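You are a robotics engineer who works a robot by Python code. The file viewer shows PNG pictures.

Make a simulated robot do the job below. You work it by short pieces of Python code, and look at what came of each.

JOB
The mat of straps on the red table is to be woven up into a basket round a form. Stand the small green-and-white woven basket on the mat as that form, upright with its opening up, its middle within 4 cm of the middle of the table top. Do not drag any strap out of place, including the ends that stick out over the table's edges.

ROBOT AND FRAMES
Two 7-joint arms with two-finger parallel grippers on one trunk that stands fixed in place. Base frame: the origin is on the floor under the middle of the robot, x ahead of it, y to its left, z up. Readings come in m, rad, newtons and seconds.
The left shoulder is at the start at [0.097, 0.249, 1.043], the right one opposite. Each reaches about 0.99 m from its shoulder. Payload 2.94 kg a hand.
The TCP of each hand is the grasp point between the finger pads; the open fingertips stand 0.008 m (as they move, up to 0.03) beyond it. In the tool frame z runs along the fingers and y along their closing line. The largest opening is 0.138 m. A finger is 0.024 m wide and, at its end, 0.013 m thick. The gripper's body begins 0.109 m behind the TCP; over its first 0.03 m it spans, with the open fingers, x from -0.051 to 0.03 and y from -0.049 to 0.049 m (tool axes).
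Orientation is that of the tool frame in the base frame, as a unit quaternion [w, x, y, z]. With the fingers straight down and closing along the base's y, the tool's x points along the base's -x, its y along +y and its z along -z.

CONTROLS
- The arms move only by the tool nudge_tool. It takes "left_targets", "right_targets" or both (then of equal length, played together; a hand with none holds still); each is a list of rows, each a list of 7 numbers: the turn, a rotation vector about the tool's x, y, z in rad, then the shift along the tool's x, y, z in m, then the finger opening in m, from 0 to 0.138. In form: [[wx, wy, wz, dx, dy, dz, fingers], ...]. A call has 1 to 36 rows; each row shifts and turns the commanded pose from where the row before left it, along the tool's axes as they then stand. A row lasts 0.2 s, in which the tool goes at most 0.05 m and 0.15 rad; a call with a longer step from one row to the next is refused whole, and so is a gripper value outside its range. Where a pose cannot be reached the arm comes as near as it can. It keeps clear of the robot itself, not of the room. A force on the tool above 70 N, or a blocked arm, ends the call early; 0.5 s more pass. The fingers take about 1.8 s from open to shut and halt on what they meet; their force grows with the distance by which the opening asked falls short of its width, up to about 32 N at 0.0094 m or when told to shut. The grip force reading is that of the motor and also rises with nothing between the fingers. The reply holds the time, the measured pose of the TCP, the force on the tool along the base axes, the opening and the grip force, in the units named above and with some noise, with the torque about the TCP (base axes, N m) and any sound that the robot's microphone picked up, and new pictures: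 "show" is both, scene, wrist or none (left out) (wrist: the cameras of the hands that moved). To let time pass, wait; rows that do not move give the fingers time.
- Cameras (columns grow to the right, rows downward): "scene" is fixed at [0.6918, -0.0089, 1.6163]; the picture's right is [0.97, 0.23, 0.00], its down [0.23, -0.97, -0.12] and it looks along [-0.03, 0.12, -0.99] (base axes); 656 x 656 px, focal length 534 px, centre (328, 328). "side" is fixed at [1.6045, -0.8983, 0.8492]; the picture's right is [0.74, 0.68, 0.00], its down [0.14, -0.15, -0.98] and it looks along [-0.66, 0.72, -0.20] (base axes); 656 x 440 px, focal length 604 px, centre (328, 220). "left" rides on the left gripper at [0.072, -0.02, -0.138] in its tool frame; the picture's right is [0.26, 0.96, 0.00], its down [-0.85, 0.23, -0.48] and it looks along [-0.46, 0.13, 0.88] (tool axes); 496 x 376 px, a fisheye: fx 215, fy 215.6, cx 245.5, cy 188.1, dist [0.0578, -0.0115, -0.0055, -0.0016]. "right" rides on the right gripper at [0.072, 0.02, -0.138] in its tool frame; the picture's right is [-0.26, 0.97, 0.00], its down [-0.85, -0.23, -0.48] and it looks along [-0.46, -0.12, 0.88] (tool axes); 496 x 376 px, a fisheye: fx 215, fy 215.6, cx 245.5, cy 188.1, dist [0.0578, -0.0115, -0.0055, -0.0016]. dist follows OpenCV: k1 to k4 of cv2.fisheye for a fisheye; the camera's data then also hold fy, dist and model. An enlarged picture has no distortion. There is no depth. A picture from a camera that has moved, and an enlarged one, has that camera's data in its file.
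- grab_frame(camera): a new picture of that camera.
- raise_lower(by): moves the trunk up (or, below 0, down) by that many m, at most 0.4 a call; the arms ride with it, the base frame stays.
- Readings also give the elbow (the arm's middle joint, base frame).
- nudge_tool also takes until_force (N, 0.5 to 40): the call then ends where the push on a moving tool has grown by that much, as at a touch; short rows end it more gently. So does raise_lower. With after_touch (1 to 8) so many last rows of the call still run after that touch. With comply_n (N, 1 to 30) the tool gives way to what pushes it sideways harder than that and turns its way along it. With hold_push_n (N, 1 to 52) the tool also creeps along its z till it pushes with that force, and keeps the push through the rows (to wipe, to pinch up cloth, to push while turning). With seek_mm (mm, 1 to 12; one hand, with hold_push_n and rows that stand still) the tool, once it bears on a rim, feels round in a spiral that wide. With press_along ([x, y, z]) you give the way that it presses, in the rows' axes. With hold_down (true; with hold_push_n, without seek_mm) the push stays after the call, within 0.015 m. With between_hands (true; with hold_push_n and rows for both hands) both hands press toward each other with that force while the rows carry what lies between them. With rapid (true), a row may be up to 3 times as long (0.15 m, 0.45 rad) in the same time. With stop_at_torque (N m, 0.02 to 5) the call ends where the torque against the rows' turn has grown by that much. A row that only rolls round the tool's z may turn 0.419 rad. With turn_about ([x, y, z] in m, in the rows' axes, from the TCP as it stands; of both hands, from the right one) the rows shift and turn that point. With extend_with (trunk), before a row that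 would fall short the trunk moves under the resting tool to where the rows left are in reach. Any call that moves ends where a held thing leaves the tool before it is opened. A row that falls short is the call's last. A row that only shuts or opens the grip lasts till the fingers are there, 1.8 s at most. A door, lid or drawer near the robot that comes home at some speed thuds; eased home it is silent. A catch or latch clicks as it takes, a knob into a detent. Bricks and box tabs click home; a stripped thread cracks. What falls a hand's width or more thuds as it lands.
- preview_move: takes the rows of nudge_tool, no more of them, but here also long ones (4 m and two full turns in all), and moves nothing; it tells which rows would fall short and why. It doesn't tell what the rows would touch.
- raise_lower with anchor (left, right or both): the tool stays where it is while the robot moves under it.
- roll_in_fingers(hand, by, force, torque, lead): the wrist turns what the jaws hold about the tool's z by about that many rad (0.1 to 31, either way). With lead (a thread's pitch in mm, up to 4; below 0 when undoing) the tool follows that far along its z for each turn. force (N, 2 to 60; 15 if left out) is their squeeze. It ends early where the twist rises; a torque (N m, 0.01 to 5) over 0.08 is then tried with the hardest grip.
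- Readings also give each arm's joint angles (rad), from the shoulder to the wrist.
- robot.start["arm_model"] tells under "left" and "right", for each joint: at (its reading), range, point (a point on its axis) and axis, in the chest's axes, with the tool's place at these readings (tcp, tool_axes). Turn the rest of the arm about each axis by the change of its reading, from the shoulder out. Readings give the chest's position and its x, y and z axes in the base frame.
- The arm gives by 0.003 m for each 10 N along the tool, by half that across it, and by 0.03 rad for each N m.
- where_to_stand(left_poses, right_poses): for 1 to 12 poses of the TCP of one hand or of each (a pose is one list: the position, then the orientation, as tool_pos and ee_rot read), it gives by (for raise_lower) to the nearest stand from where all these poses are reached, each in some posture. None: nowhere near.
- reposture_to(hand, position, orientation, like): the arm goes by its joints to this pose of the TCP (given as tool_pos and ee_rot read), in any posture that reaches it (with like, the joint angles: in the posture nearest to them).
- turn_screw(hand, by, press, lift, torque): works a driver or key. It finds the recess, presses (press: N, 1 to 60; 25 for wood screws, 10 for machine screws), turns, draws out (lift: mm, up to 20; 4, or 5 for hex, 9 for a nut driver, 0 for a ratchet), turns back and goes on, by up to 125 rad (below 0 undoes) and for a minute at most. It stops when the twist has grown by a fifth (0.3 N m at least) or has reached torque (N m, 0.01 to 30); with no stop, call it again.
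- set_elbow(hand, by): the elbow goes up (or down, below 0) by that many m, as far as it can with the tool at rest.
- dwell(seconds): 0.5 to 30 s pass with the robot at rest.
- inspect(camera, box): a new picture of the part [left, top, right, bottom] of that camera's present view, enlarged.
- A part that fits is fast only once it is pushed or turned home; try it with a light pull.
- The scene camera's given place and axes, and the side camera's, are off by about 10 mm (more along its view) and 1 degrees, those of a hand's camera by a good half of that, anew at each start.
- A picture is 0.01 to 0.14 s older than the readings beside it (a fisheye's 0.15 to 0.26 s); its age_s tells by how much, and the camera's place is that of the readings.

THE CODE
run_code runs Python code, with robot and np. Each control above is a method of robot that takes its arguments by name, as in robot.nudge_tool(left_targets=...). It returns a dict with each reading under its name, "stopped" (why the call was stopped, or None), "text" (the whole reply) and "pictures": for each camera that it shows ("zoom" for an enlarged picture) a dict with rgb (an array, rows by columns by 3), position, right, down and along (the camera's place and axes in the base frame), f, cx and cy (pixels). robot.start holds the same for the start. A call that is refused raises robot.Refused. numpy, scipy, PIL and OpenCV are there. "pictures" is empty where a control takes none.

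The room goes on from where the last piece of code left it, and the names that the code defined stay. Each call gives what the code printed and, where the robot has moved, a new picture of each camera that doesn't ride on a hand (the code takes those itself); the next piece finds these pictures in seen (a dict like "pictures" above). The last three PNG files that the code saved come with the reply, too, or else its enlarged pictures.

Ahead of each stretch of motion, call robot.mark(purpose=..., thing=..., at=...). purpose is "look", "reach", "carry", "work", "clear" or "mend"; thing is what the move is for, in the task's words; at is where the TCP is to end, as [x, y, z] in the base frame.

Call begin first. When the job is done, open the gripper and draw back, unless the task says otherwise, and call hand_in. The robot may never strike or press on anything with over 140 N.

Request:
begin()

```text
The code runs in /workdir/runs/start0.
time: 0.0
left_tool_pos: [0.4251, 0.3485, 0.7257]
left_ee_rot: [0.0, -0.001, 1.0, 0.0]
left_contact_force: [0.6, -0.1, 0.0]
left_wrist_torque: [0.02, 0.0, -0.02]
left_gripper_width: 0.138
left_grasp_force: 0.0
left_joint angles: [0.319, 1.286, -0.222, 2.508, 1.314, -1.738, 1.058]
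left_elbow: [0.1734, 0.6013, 0.9351]
right_tool_pos: [0.4138, -0.3682, 0.7287]
right_ee_rot: [-0.001, 0.0, 1.0, 0.0]
right_contact_force: [-0.1, -0.2, -0.1]
right_wrist_torque: [0.0, -0.05, 0.0]
right_gripper_width: 0.1382
right_grasp_force: 0.1
right_joint angles: [0.37, 1.527, -0.3, 2.149, -1.688, 1.477, -2.44]
right_elbow: [0.1718, -0.6162, 1.0208]
trunk travel left (down, up): [-0.218, 0.516]
chest position: [0.0712, 0.0002, 1.048]
chest axes: [[0.9804, 0.0, -0.1971], [0.0, 1.0, 0.0], [0.1971, 0.0, 0.9804]]
at 0 s; pictures: scene, side
```

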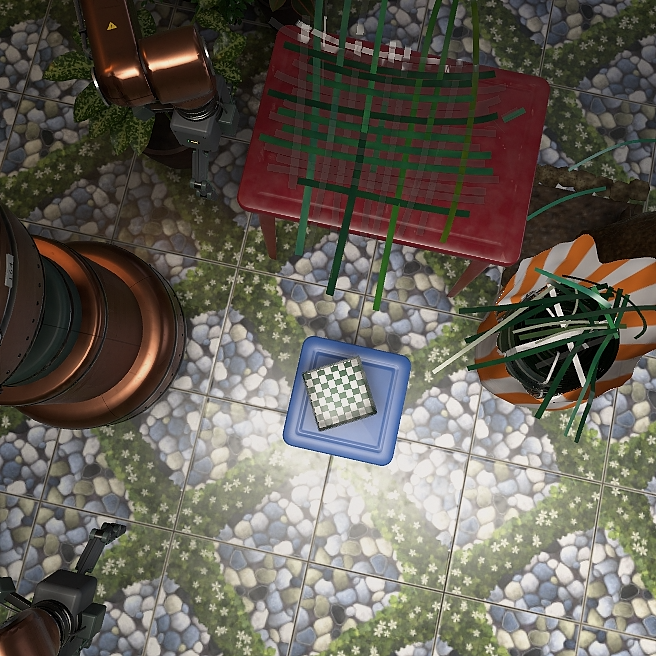

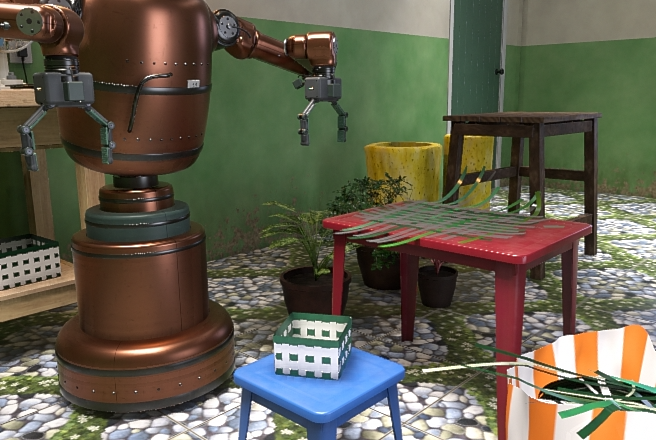

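```python
from PIL import Image
import json
print(robot.start.keys())
for k,v in robot.start['pictures'].items():
    print(k,{a:b for a,b in v.items() if a!='rgb'})
print(robot.start['arm_model'])
z1=robot.inspect(camera='scene',box=[270,320,430,480])
z2=robot.inspect(camera='side',box=[225,290,415,440])
z3=robot.inspect(camera='scene',box=[225,0,565,330])
for z in (z1,z2,z3):
    print({a:(b if a!='rgb' else b.shape) for a,b in z['pictures']['zoom'].items()})
```

```text
dict_keys(['stopped', 'text', 'time', 'left_tool_pos', 'left_ee_rot', 'left_contact_force', 'left_wrist_torque', 'left_gripper_width', 'left_grasp_force', 'left_joint angles', 'left_elbow', 'right_tool_pos', 'right_ee_rot', 'right_contact_force', 'right_wrist_torque', 'right_gripper_width', 'right_grasp_force', 'right_joint angles', 'right_elbow', 'trunk travel left (down, up)', 'chest position', 'chest axes', 'pictures', 'arm_model'])
scene {'position': array([ 0.6918, -0.0089,  1.6163]), 'right': array([0.9724, 0.2333, 0.    ]), 'down': array([ 0.2316, -0.9651, -0.1226]), 'along': array([-0.0286,  0.1193, -0.9925]), 'f': 533.6, 'cx': 328.0, 'cy': 328.0, 'age_s': 0.098}
right {'position': array([ 0.3405, -0.3491,  0.8667]), 'right': array([ 0.2622,  0.965 , -0.0011]), 'down': array([ 0.8491, -0.2301,  0.4756]), 'along': array([ 0.4586, -0.1257, -0.8797]), 'f': 215.0, 'cx': 245.5, 'cy': 188.1, 'fy': 215.6, 'dist': array([ 0.0578, -0.0115, -0.0055, -0.0016]), 'model': 'fisheye', 'age_s': 0.184}
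left {'position': array([0.3529, 0.3285, 0.8646]), 'right': array([-2.632e-01,  9.647e-01,  3.000e-04]), 'down': array([0.8499, 0.2317, 0.4733]), 'along': array([ 0.4566,  0.1249, -0.8809]), 'f': 215.0, 'cx': 245.5, 'cy': 188.1, 'fy': 215.6, 'dist': array([ 0.0578, -0.0115, -0.0055, -0.0016]), 'model': 'fisheye', 'age_s': 0.241}
side {'position': array([ 1.6045, -0.8983,  0.8492]), 'right': array([0.7359, 0.6771, 0.    ]), 'down': array([ 0.1387, -0.1507, -0.9788]), 'along': array([-0.6628,  0.7203, -0.2048]), 'f': 604.4, 'cx': 328.0, 'cy': 220.0, 'age_s': 0.108}
{'left': {'at': [0.31957, 1.28683, -0.22113, 2.50839, 1.31353, -1.738, 1.05802], 'range': [[-1.15192, 2.96706], [-0.40143, 2.56563], [-2.56563, 2.56563], [0.03491, 2.51327], [-2.86234, 2.86234], [-2.00713, 2.00713], [-3.00197, 3.00197]], 'point': [[0.0197, 0.175, 0.0001], [0.0265, 0.2486, 0.0012], [0.046, 0.3555, -0.0273], [0.1226, 0.6, -0.0909], [0.1999, 0.5189, -0.0647], [0.3598, 0.3493, 0.0073], [0.3706, 0.3493, -0.0467]], 'axis': [[0.0001, -0.9553, -0.2955], [0.9493, -0.0928, 0.3004], [-0.1733, -0.9517, 0.2535], [0.0477, -0.2652, -0.963], [-0.4424, 0.8588, -0.2584], [-0.8539, -0.4914, -0.1713], [-0.1966, 0.0, 0.9805]], 'slides': [False, False, False, False, False, False, False], 'tcp': [0.4103, 0.3493, -0.2447], 'tool_axes': [[-0.9805, -0.0008, -0.1966], [-0.0008, 1.0, -0.0002], [0.1966, 0.0, -0.9805]]}, 'right': {'at': [0.37071, 1.52716, -0.29967, 2.14867, -1.68738, 1.4762, -2.43927], 'range': [[-1.15192, 2.96706], [-0.40143, 2.56563], [-2.56563, 2.56563], [0.03491, 2.51327], [-2.86234, 2.86234], [-2.00713, 2.00713], [-3.00197, 3.00197]], 'point': [[0.0197, -0.1749, 0.0001], [0.0276, -0.2484, 0.0015], [0.0413, -0.3599, -0.0009], [0.1047, -0.6161, -0.0049], [0.2095, -0.5692, 0.0018], [0.3475, -0.3681, 0.0069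], [0.3584, -0.3681, -0.047]], 'axis': [[-0.0001, -0.9553, 0.2955], [-0.9319, -0.1071, -0.3464], [0.1221, -0.9923, -0.0217], [-0.051, -0.0281, 0.9983], [0.7636, 0.6432, 0.0571], [-0.6334, 0.7633, -0.1273], [0.197, 0.0, -0.9804]], 'slides': [False, False, False, False, False, False, False], 'tcp': [0.3982, -0.3681, -0.2451], 'tool_axes': [[-0.9804, 0.0, -0.197], [0.0, 1.0, 0.0], [0.197, 0.0, -0.9804]]}}
{'position': array([ 0.6918, -0.0089,  1.6163]), 'right': array([0.9724, 0.2333, 0.    ]), 'down': array([ 0.2316, -0.9651, -0.1226]), 'along': array([-0.0286,  0.1193, -0.9925]), 'f': 2187.7, 'cx': 237.8, 'cy': 32.8, 'age_s': 0.098, 'rgb': (656, 656, 3)}
{'position': array([ 1.6045, -0.8983,  0.8492]), 'right': array([0.7359, 0.6771, 0.    ]), 'down': array([ 0.1387, -0.1507, -0.9788]), 'along': array([-0.6628,  0.7203, -0.2048]), 'f': 1773.0, 'cx': 351.5, 'cy': -205.3, 'age_s': 0.108, 'rgb': (440, 656, 3)}
{'position': array([ 0.6918, -0.0089,  1.6163]), 'right': array([0.9724, 0.2333, 0.    ]), 'down': array([ 0.2316, -0.9651, -0.1226]), 'along': array([-0.0286,  0.1193, -0.9925]), 'f': 1029.5, 'cx': 198.7, 'cy': 632.8, 'age_s': 0.098, 'rgb': (656, 656, 3)}
at 0 s; pictures: 002_zoom.png, 003_zoom.png, 004_zoom.png
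```

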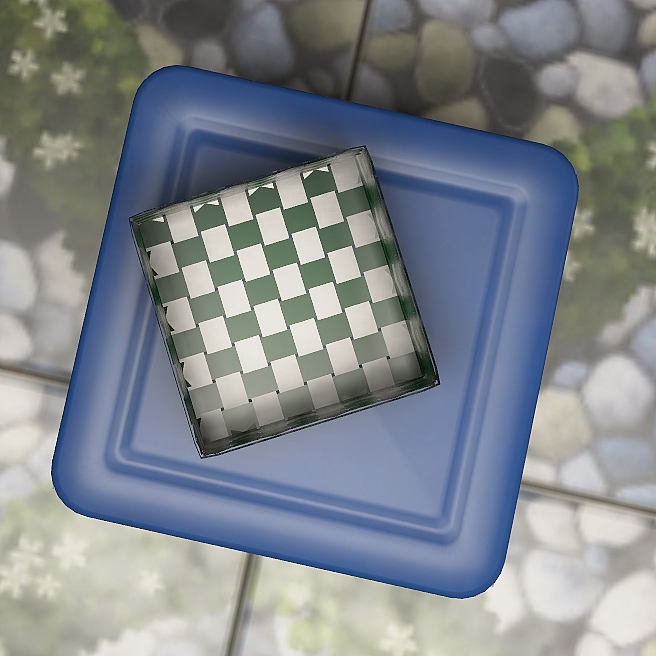

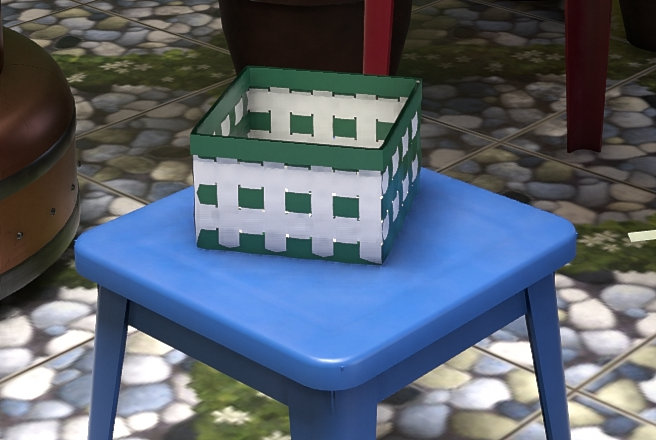

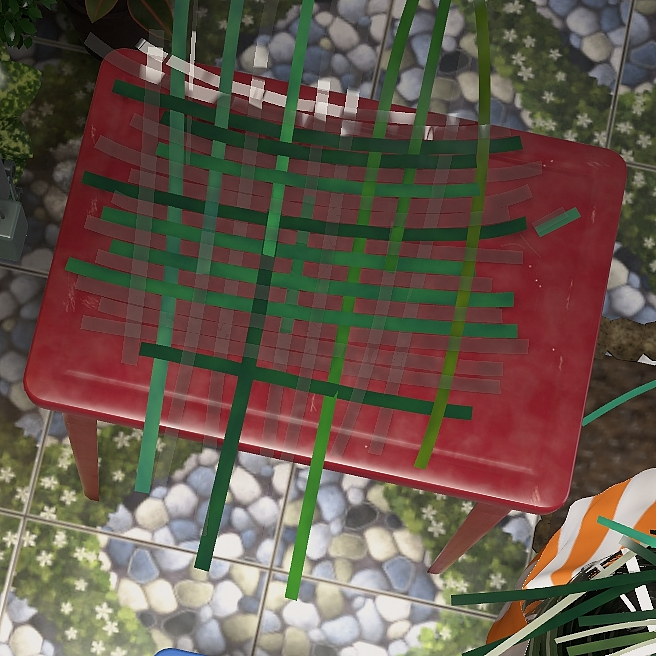

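```python
z4=robot.inspect(camera='side',box=[310,150,610,350])
z5=robot.inspect(camera='side',box=[0,200,150,320])
l0=robot.grab_frame(camera='left'); r0=robot.grab_frame(camera='right')
print(l0['pictures'].keys())
Image.fromarray(z4['pictures']['zoom']['rgb']).save('a.png')
Image.fromarray(z5['pictures']['zoom']['rgb']).save('b.png')
Image.fromarray(np.hstack([l0['pictures']['left']['rgb'],r0['pictures']['right']['rgb']])).resize((1984,752),Image.LANCZOS).save('c.png')
```

```text
dict_keys(['left'])
at 0 s; pictures: a.png, b.png, c.png
```

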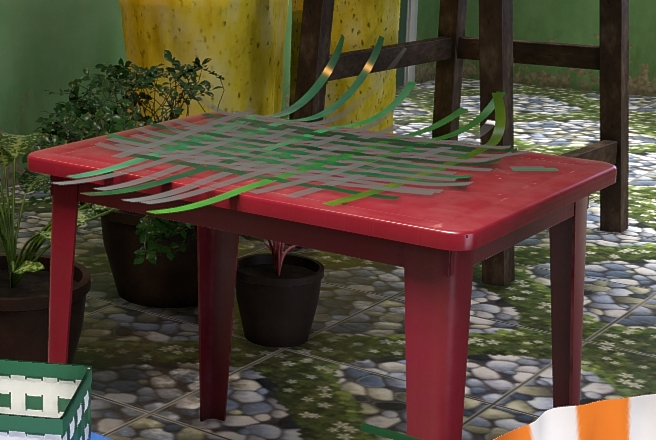

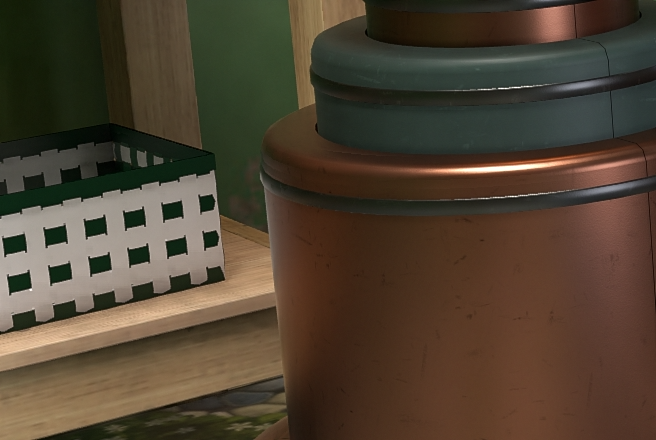

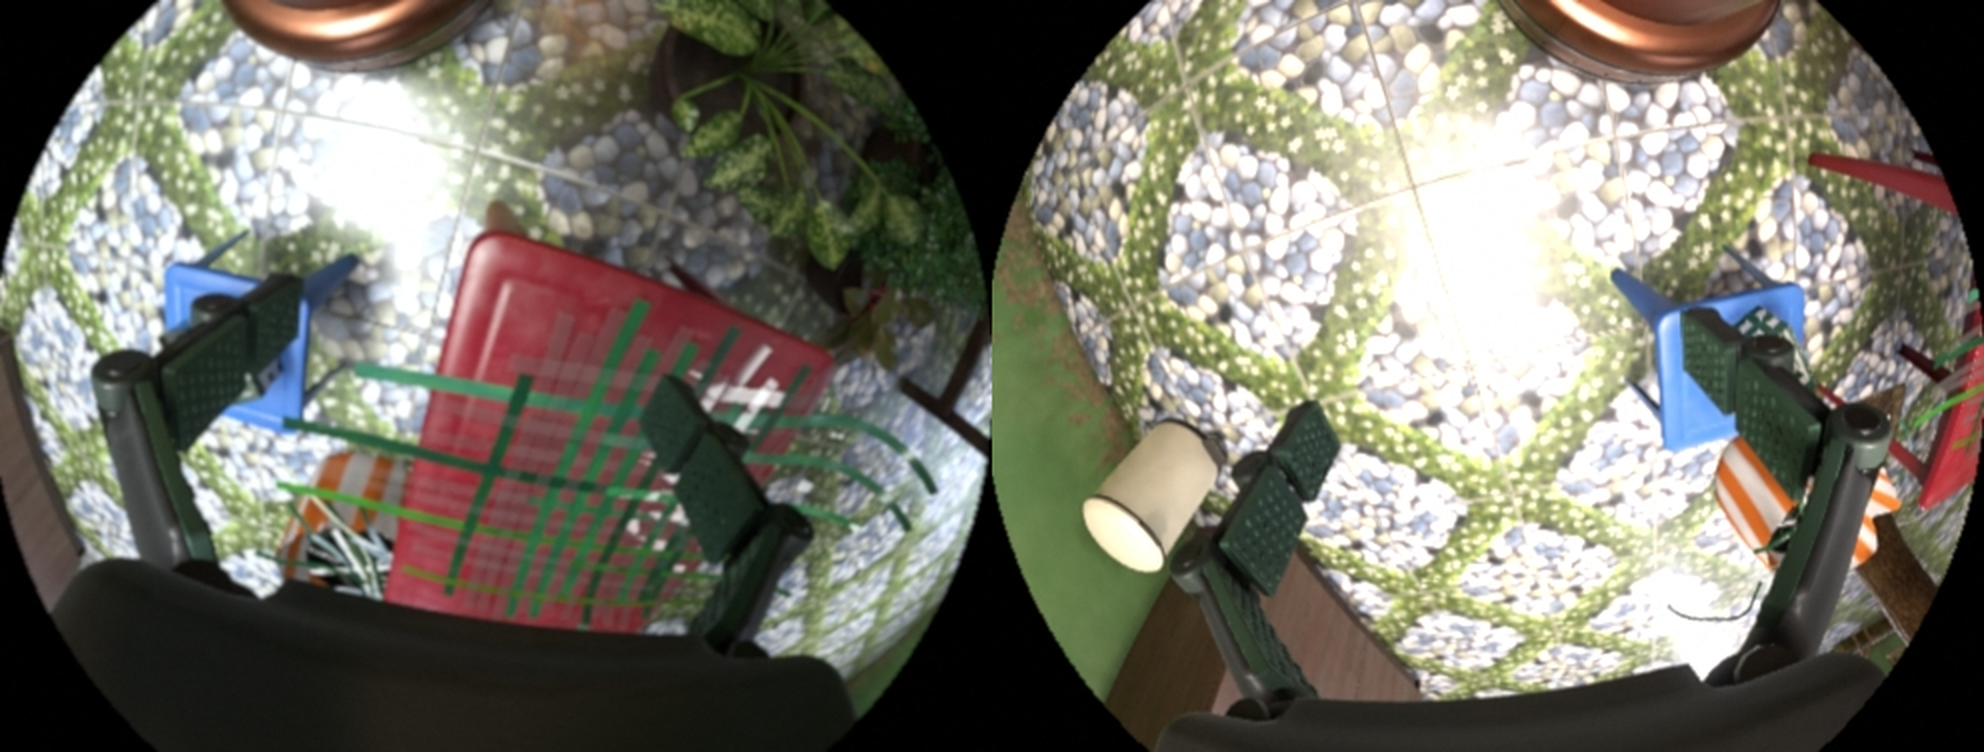

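```python
def ray(c,u,v):
    if c.get('model')=='fisheye':
        import cv2
        K=np.array([[c['f'],0,c['cx']],[0,c['fy'],c['cy']],[0,0,1.]])
        p=cv2.fisheye.undistortPoints(np.array([[[u,v]]],float),K,np.array(c['dist'],float))[0,0]
        x,y=p
    else:
        x=(u-c['cx'])/c['f'];y=(v-c['cy'])/c['f']
    d=np.array(c['right'])*x+np.array(c['down'])*y+np.array(c['along'])
    return np.array(c['position']),d/np.linalg.norm(d)
def tri(*rs):
    A=np.zeros((3,3));b=np.zeros(3)
    for o,d in rs:
        M=np.eye(3)-np.outer(d,d);A+=M;b+=M@o
    p=np.linalg.solve(A,b)
    return p,[float(np.linalg.norm(np.cross(p-o,d))) for o,d in rs]
def onz(r,z):
    o,d=r;return o+d*(z-o[2])/d[2]
def proj(c,p):
    q=np.array(p)-c['position'];x,y,z=q@c['right'],q@c['down'],q@c['along']
    if c.get('model')=='fisheye':
        r=np.hypot(x,y);t=np.arctan2(r,z);k=c['dist']
        td=t*(1+k[0]*t**2+k[1]*t**4+k[2]*t**6+k[3]*t**8)
        return np.array([c['cx']+c['f']*td*x/r,c['cy']+c['fy']*td*y/r])
    return np.array([c['cx']+c['f']*x/z,c['cy']+c['f']*y/z])
np.set_printoptions(precision=4,suppress=True)
Z1,Z2,Z3,Z4=[z['pictures']['zoom'] for z in (z1,z2,z3,z4)]
pairs={'A':((131,217),(247,66)),'B':((365,146),(421,79)),'C':((439,384),(383,149)),'D':((201,458),(191,135))}
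P={}
for k,(a,b) in pairs.items():
    P[k],e=tri(ray(Z1,*a),ray(Z2,*b));print(k,P[k],e)
for a,b in ('AB','BC','CD','DA'):
    d=P[b]-P[a];print(a,b,np.linalg.norm(d),np.degrees(np.arctan2(d[1],d[0])))
# bottom corners
for k,uv in (('D',(196,248)),('C',(382,265))):
    p,e=tri((P[k],np.array([0,0,1.])),ray(Z2,*uv));print('bottom',k,p,e)
# table
for n,a,b in (('near-left',(27,395),(29,156)),('near-right',(560,505),(466,235)),('far-right',(623,157),(614,166))):
    print(n,*tri(ray(Z3,*a),ray(Z4,*b)))
zs=[robot.inspect(camera='scene',box=b)['pictures']['zoom'] for b in ([225,140,335,250],[450,180,560,290],[460,40,570,150],[245,0,355,110])]
Image.fromarray(np.vstack([np.hstack([zs[3]['rgb'],zs[2]['rgb']]),np.hstack([zs[0]['rgb'],zs[1]['rgb']])])).save('a.png')
zb=robot.inspect(camera='side',box=[260,305,370,387])['pictures']['zoom']
Image.fromarray(zb['rgb']).resize((1312,880),Image.LANCZOS).save('b.png')
zc=robot.inspect(camera='scene',box=[285,338,395,448])['pictures']['zoom']
Image.fromarray(zc['rgb']).resize((1312,1312),Image.LANCZOS).save('c.png')
```

```text
A [0.6255 0.0304 0.3454] [0.007765901921570589, 0.0077659019215705165]
B [0.7482 0.1017 0.3455] [0.007546257658996277, 0.0075462576589963954]
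C [ 0.8196 -0.0222  0.3467] [0.006625251723322334, 0.006625251723322319]
D [ 0.6967 -0.094   0.3451] [0.0071166043237940865, 0.007116604323794288]
A B 0.14186595803988755 30.15794037307857
B C 0.14299403026486102 -60.03648272522615
C D 0.14234153732672628 -149.69594295804927
D A 0.14335458852544672 119.77758344449605
bottom D [ 0.6998 -0.0906  0.2562] [0.004567022506438477, 0.004567022506438588]
bottom C [ 0.8219 -0.0201  0.2584] [0.003109008500419524, 0.003109008500419405]
near-left [0.4143 0.3559 0.4848] [0.012708980805932305, 0.012708980805932508]
near-right [1.0283 0.3678 0.4846] [0.008487642956857173, 0.008487642956857016]
far-right [1.0224 0.7981 0.4857] [0.011069217432834242, 0.011069217432834101]
at 0 s; pictures: a.png, b.png, c.png
```

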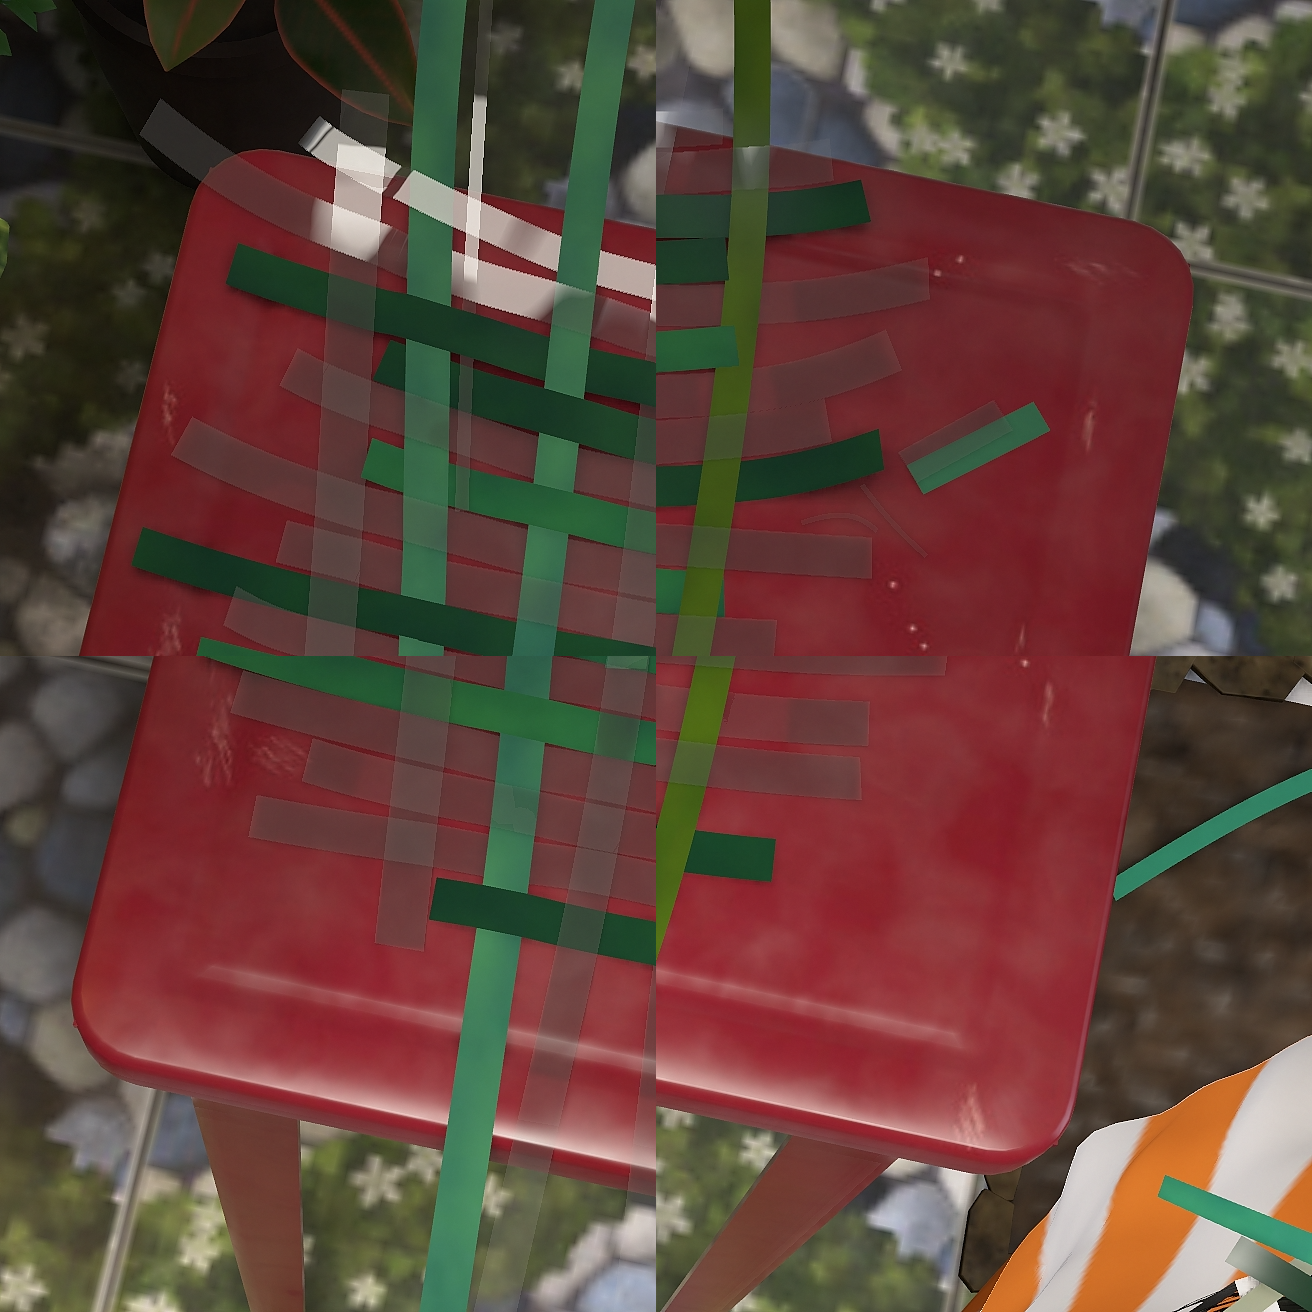

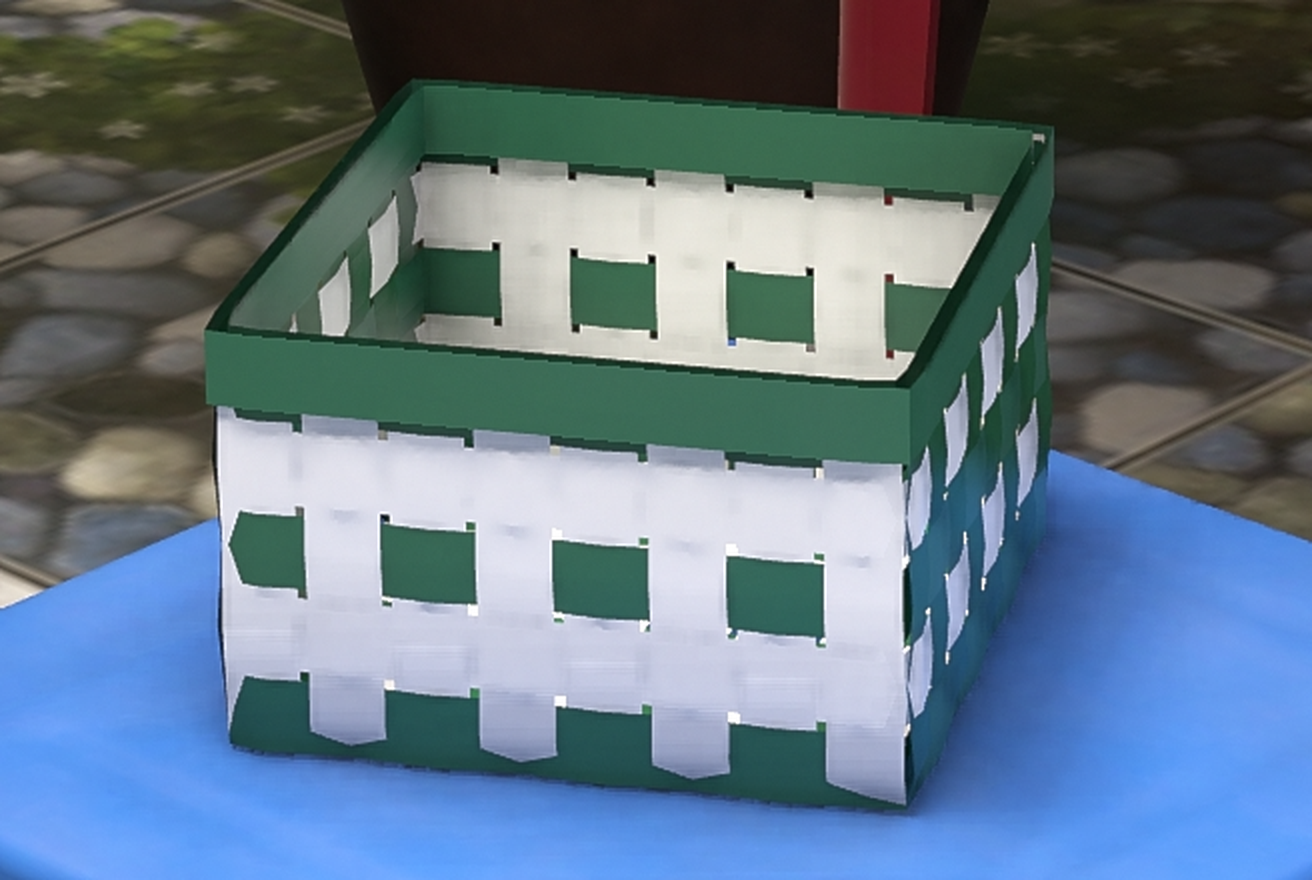

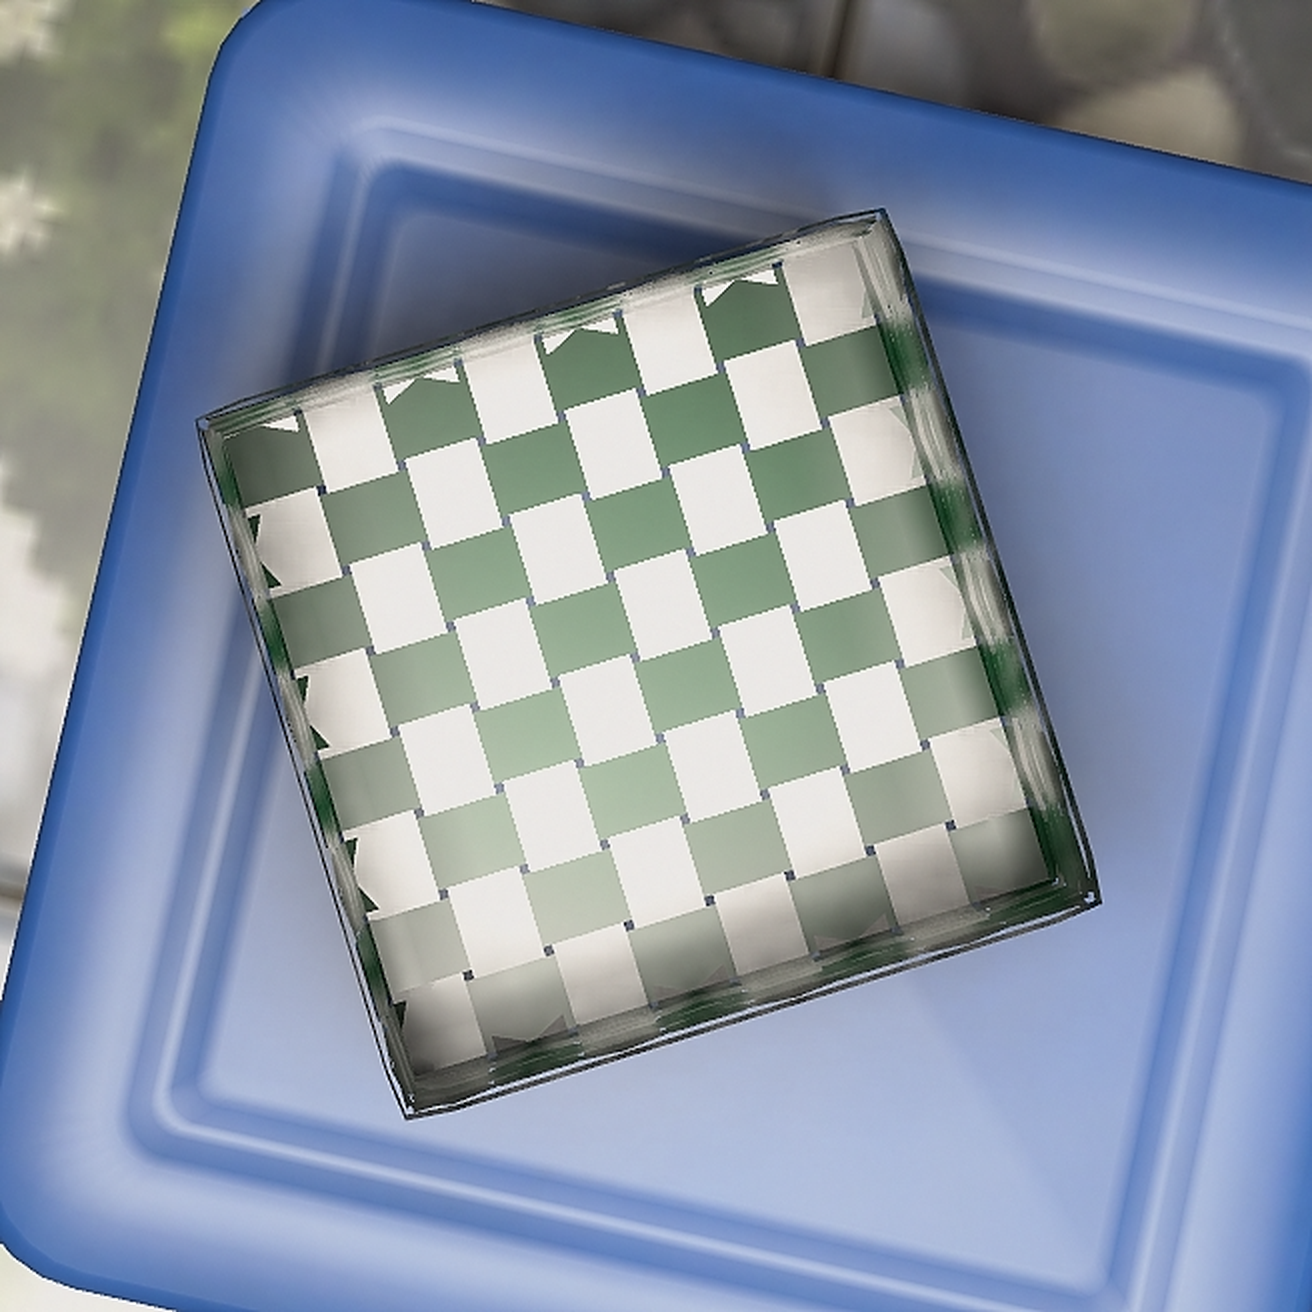

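```python
from scipy.spatial.transform import Rotation as Rot, Slerp
R0=Rot.from_quat([0,1,0,0])
def Ry(psi): return Rot.from_euler('z',psi,degrees=True)*R0
def q_of(R):
    x,y,z,w=R.as_quat();return [float(w),float(x),float(y),float(z)]
def R_of(q): return Rot.from_quat([q[1],q[2],q[3],q[0]])
def pose(p,psi): return [float(v) for v in p]+q_of(Ry(psi))
opts={'AB 30->0':[pose((.686,.064,.32),30),pose((.686,.064,.65),30),pose((.718,.646,.65),0),pose((.718,.646,.55),0)],
'AB 30->90':[pose((.686,.064,.32),30),pose((.686,.064,.65),30),pose((.649,.577,.65),90),pose((.649,.577,.55),90)],
'DA -60->0':[pose((.662,-.031,.32),-60),pose((.662,-.031,.65),-60),pose((.718,.508,.65),0),pose((.718,.508,.55),0)],
'DA -60->-90':[pose((.662,-.031,.32),-60),pose((.662,-.031,.65),-60),pose((.649,.577,.65),-90),pose((.649,.577,.55),-90)]}
for k,v in opts.items():
    r=robot.where_to_stand(left_poses=v);print(k,r['text'])
    for p in v: print('   ',robot.where_to_stand(left_poses=[p])['text'])
```

```text
AB 30->0 by: -0.2
    by: -0.2
    by: -0.1
    by: -0.2
    by: -0.2
AB 30->90 by: -0.2
    by: -0.2
    by: -0.1
    by: -0.2
    by: -0.2
DA -60->0 by: -0.2
    by: -0.2
    by: -0.2
    by: -0.2
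    by: -0.2
DA -60->-90 by: -0.2
    by: -0.2
    by: -0.2
    by: -0.2
    by: -0.2
at 0 s; pictures: scene, side
```

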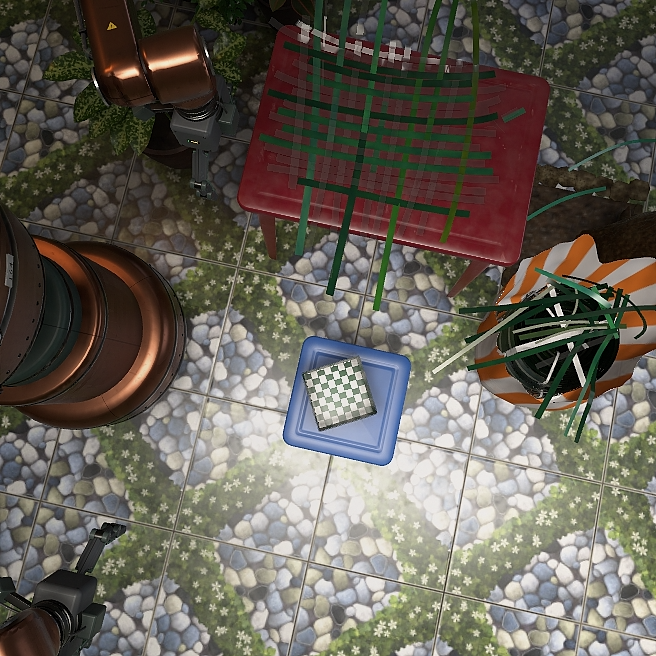

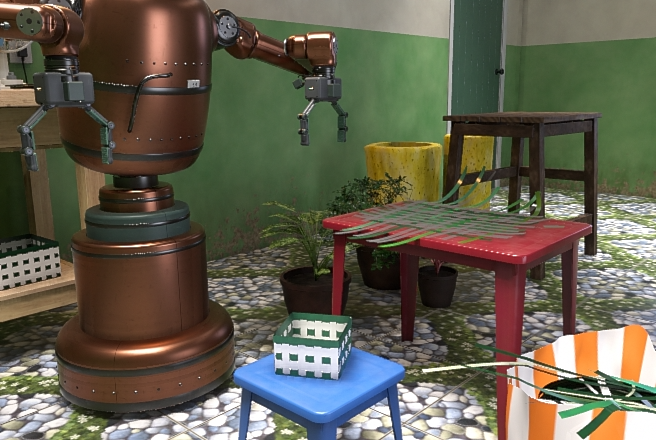

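```python
from PIL import ImageDraw
S=robot.start
def tips(hand,st=S):
    p=np.array(st[hand+'_tool_pos']);R=R_of(st[hand+'_ee_rot']);w=st[hand+'_gripper_width']
    return [p+R.apply([sx*.012,sy*w/2,.008]) for sy in(-1,1) for sx in (-1,1)]
ims=[];ZZ=[]
for cam,box,h in (('scene',[150,100,260,210],'left'),('scene',[45,500,155,610],'right'),('side',[270,80,380,154],'left'),('side',[10,110,130,190],'right')):
    c=robot.inspect(camera=cam,box=box)['pictures']['zoom'];ZZ.append(c)
    im=Image.fromarray(c['rgb']);d=ImageDraw.Draw(im)
    for t in tips(h):
        u,v=proj(c,t);d.ellipse([u-3,v-3,u+3,v+3],outline='red');print(cam,h,t,round(u),round(v))
    ims.append(np.array(im))
Image.fromarray(np.vstack([np.hstack(ims[:2]),np.hstack(ims[2:])])).save('a.png')
zd=robot.inspect(camera='side',box=[315,180,455,274])['pictures']['zoom']
Image.fromarray(zd['rgb']).resize((1312,880),Image.LANCZOS).save('b.png')
Image.fromarray(l0['pictures']['left']['rgb']).resize((1488,1128),Image.LANCZOS).save('c.png')
```

```text
scene left [0.4372 0.2795 0.7177] 447 585
scene left [0.4132 0.2795 0.7177] 368 567
scene left [0.437  0.4175 0.7177] 565 153
scene left [0.413  0.4175 0.7177] 487 135
scene right [ 0.4258 -0.4373  0.7207] 338 712
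scene right [ 0.4018 -0.4373  0.7207] 251 690
scene right [ 0.4258 -0.2991  0.7207] 483 186
scene right [ 0.4018 -0.2991  0.7207] 398 165
side left [0.4372 0.2795 0.7177] 212 373
side left [0.4132 0.2795 0.7177] 175 370
side left [0.437  0.4175 0.7177] 411 357
side left [0.413  0.4175 0.7177] 374 354
side right [ 0.4258 -0.4373  0.7207] 128 292
side right [ 0.4018 -0.4373  0.7207] 100 287
side right [ 0.4258 -0.2991  0.7207] 507 261
side right [ 0.4018 -0.2991  0.7207] 476 257
at 0 s; pictures: a.png, b.png, c.png
```

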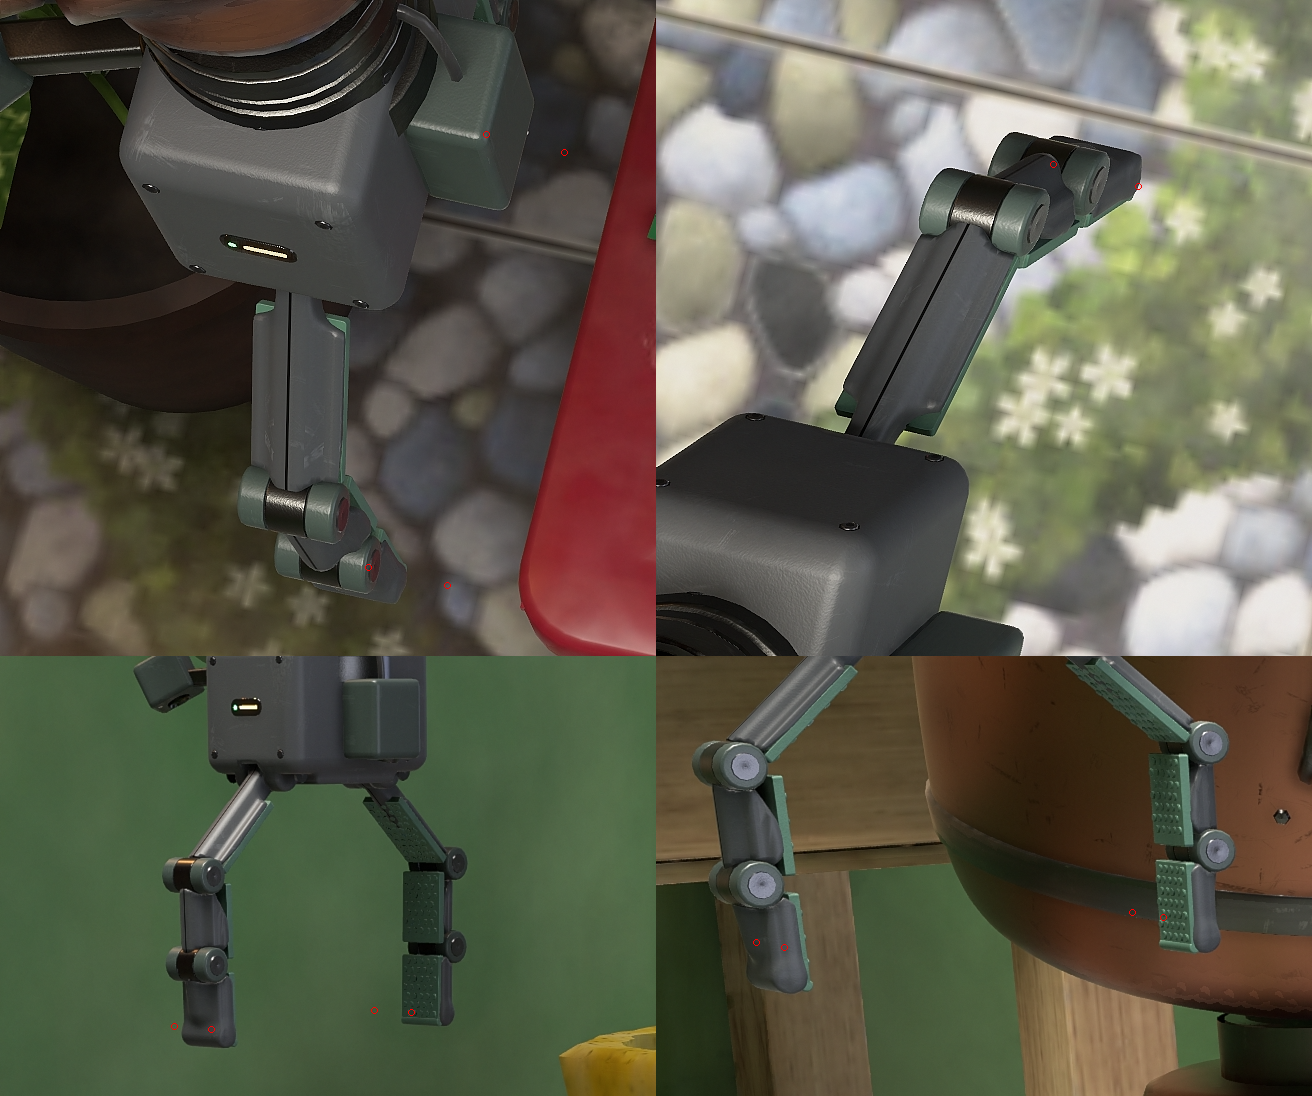

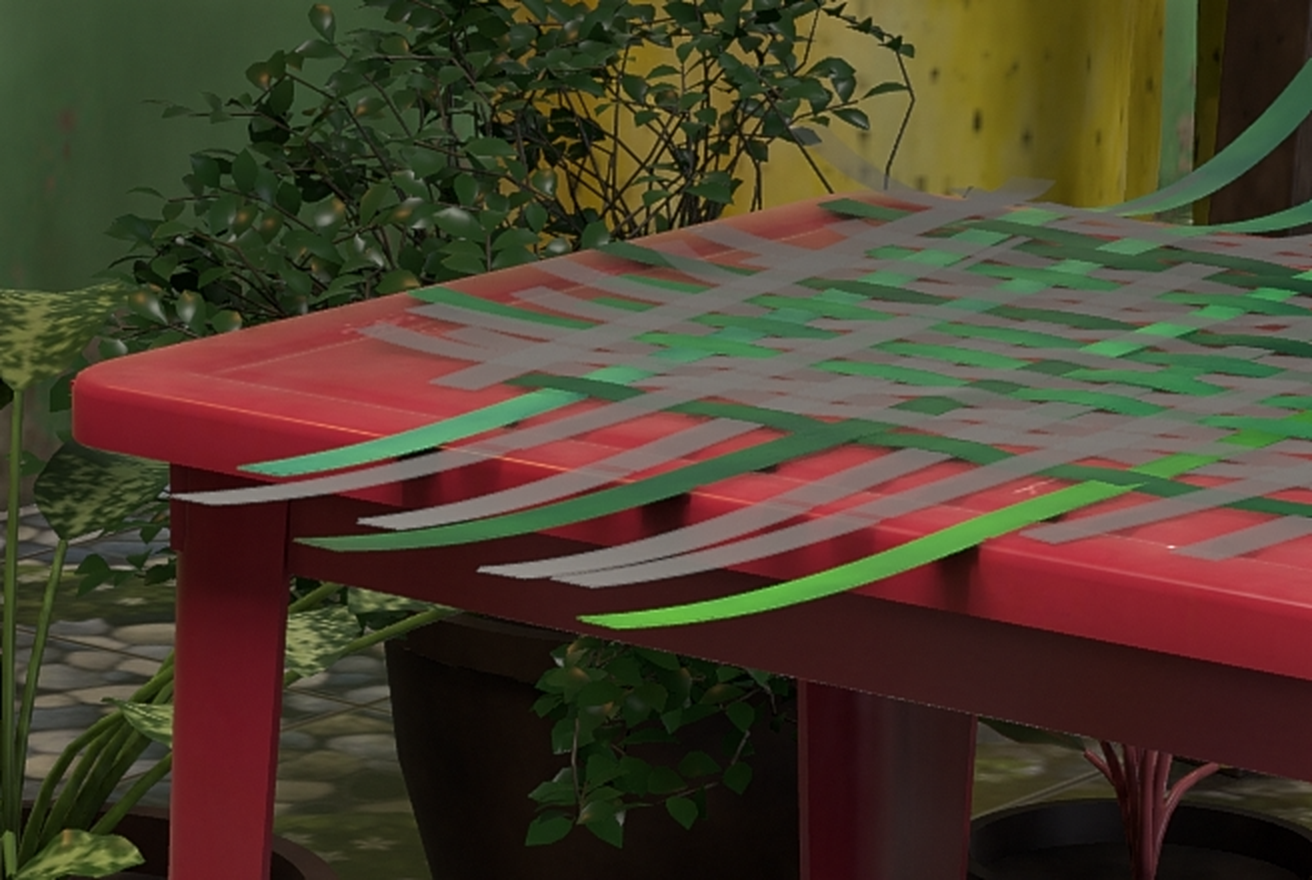

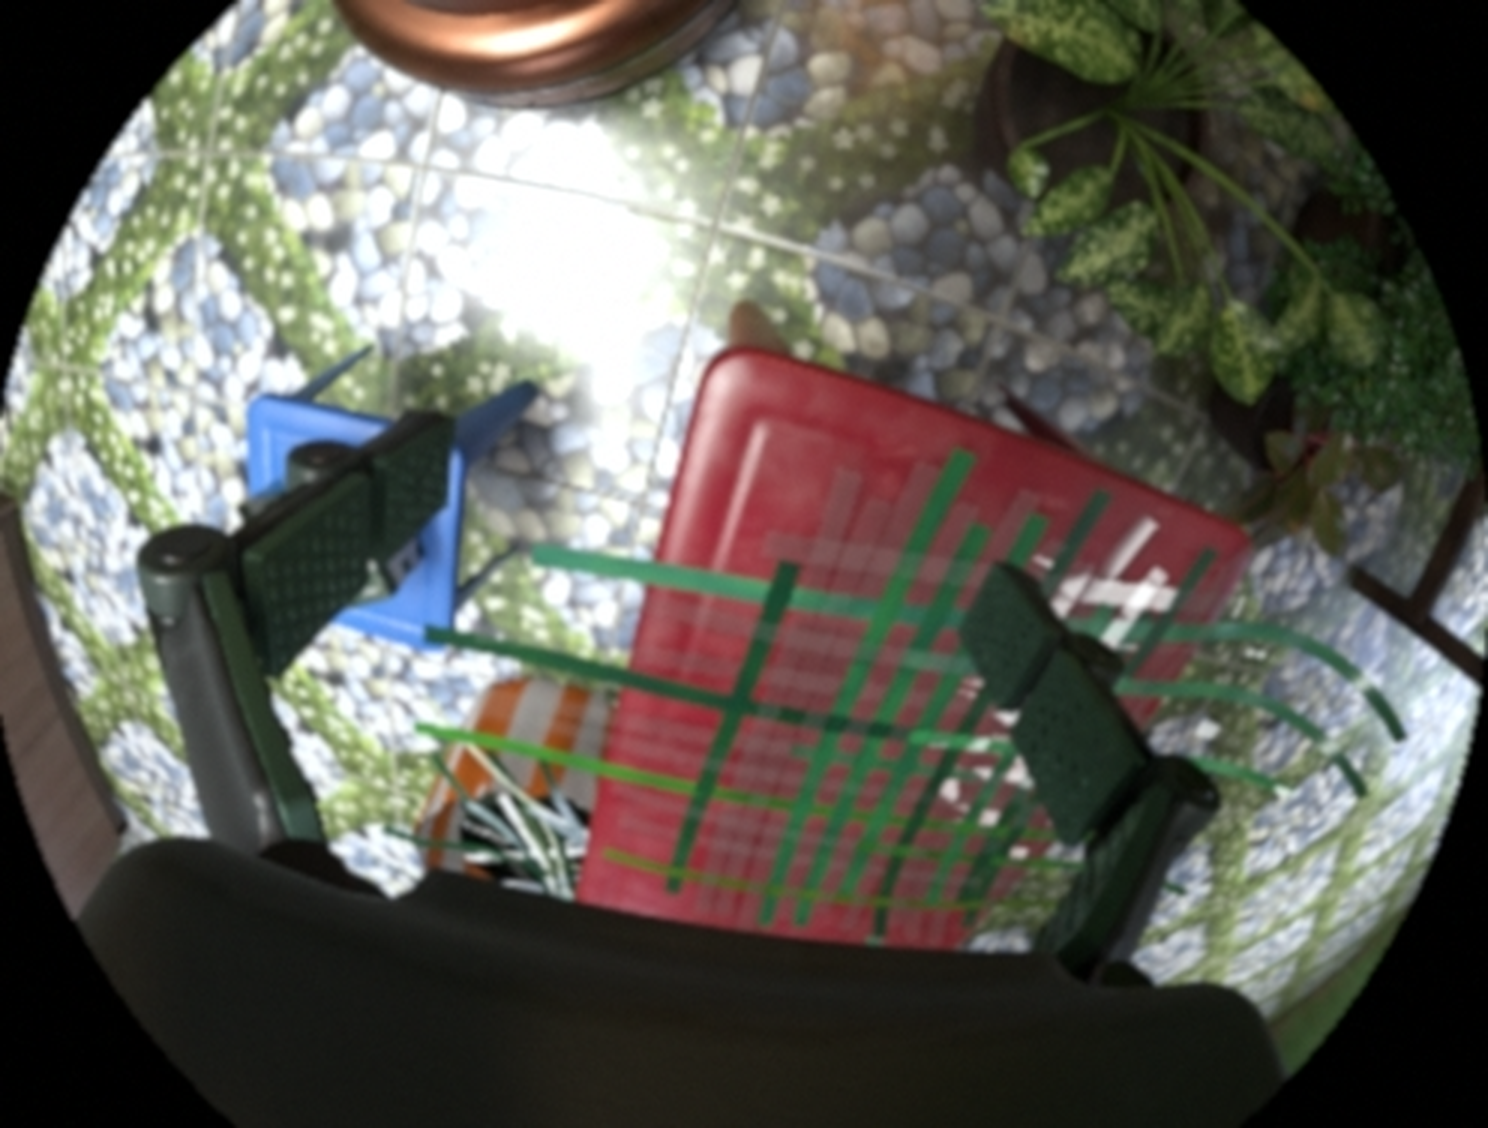

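```python
from scipy.optimize import least_squares
L0=l0['pictures']['left'];Rr0=r0['pictures']['right'];SC=S['pictures']['scene']
def s(uv,k): return ((uv[0]+.5)/k-.5,(uv[1]+.5)/k-.5)
obs=[] # name, camname, cam, uv, sigma(rad)
def add(n,cn,c,uv,sg=None):
    obs.append((n,cn,c,np.array(uv,float),sg or (0.004 if cn in('left','right') else 0.001)))
for k,a,b in (('A',(196,419),(414,79)),('B',(885,209),(1054,127)),('C',(1102,904),(909,389)),('D',(407,1119),(205,330))):
    add(k,'scene',zc,s(a,2));add(k,'side',zb,s(b,2))
for k,a,b,c in (('teal',(143,492),(256,470),(534,553)),('dark',(202,569),(314,543),(426,633)),('bright',(292,598),(597,621),(417,729)),('x1',(141,349),(520,378),(788,564)),('x2',(67,265),(425,290),(964,452))):
    add(k,'scene',Z3,a);add(k,'side',zd,s(b,2));add(k,'left',L0,s(c,3))
add('olive','scene',Z3,(421,465));add('olive','side',Z4,(331,203));add('olive','left',L0,s((604,853),3))
known={}
tl=tips('left');tr=tips('right')
known['l1']=tl[0];add('l1','scene',ZZ[0],(409,566),.002)
known['r1']=tr[2];add('r1','scene',ZZ[1],(477,200),.002);add('r1','side',ZZ[3],(535,296))
known['r2']=tr[3];add('r2','side',ZZ[3],(504,291))
known['l2']=tl[2];add('l2','side',ZZ[2],(441,369))
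known['l3']=tl[3];add('l3','side',ZZ[2],(402,366))
cams=['scene','side','left']
def corr(c,x):
    M=np.array([c['right'],c['down'],c['along']]).T
    M2=M@Rot.from_rotvec(x[3:]).as_matrix()
    d=dict(c);d['position']=np.array(c['position'])+M@x[:3];d['right'],d['down'],d['along']=M2.T
    return d
floorpts=set()
def bundle():
    names=sorted({o[0] for o in obs})
    p0=[known[n] if n in known else tri(*[ray(o[2],*o[3]) for o in obs if o[0]==n])[0] for n in names]
    def f(x):
        C={cn:x[6*i:6*i+6] for i,cn in enumerate(cams)};Pp=dict(zip(names,x[6*len(cams):].reshape(-1,3)))
        r=[]
        for n,cn,c,uv,sg in obs: r+=list((proj(corr(c,C[cn]),Pp[n])-uv)/c['f']/sg)
        for cn in cams:
            k=.55 if cn=='left' else 1
            r+=list(C[cn]/(k*np.array([.007,.007,.012,.011,.011,.011])))
        for n in known: r+=list((Pp[n]-known[n])/.002)
        for n in floorpts: r.append(Pp[n][2]/.001)
        return np.array(r)
    o=least_squares(f,np.r_[np.zeros(6*len(cams)),np.ravel(p0)],x_scale=.01)
    x=o.x
    print('cost',o.cost,'max res',np.abs(o.fun).max())
    return {cn:x[6*i:6*i+6] for i,cn in enumerate(cams)},dict(zip(names,x[6*len(cams):].reshape(-1,3)))
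CC,PP=bundle()
print(CC)
for k,v in PP.items(): print(k,v)
for uv in ((717,227),(428,167),(208,153),(657,503)):
    p=onz(ray(corr(L0,CC['left']),*s(uv,3)),0);print(p,proj(corr(SC,CC['scene']),p))
```

```text
cost 10.14832272397035 max res 1.7899253995659372
{'scene': array([-0.0001,  0.0041,  0.0087, -0.0032,  0.0045,  0.0197]), 'side': array([-0.0019, -0.0036,  0.0045,  0.0021, -0.0086,  0.0137]), 'left': array([ 0.0028,  0.0034,  0.0037, -0.0023,  0.0056, -0.0088])}
A [0.6249 0.0188 0.3577]
B [0.7482 0.088  0.3573]
C [ 0.8174 -0.035   0.357 ]
D [ 0.6943 -0.1041  0.3573]
bright [0.7564 0.1764 0.5066]
dark [0.6546 0.1862 0.5089]
l1 [0.437  0.2793 0.7177]
l2 [0.4372 0.4178 0.7177]
l3 [0.4128 0.4173 0.718 ]
olive [0.867  0.3534 0.5001]
r1 [ 0.4255 -0.2995  0.7204]
r2 [ 0.4017 -0.2994  0.7205]
teal [0.5722 0.257  0.5037]
x1 [0.535  0.4176 0.5002]
x2 [0.4318 0.4955 0.5031]
[0.3467 0.3037 0.    ] [239.0301 267.0054]
[ 0.3448 -0.0932  0.    ] [207.4128 393.9323]
[ 0.3468 -0.4961  0.    ] [174.7013 530.8575]
[ 0.7382  0.3201 -0.    ] [364.7013 288.7254]
at 0 s; pictures: none, as the robot has not moved
```

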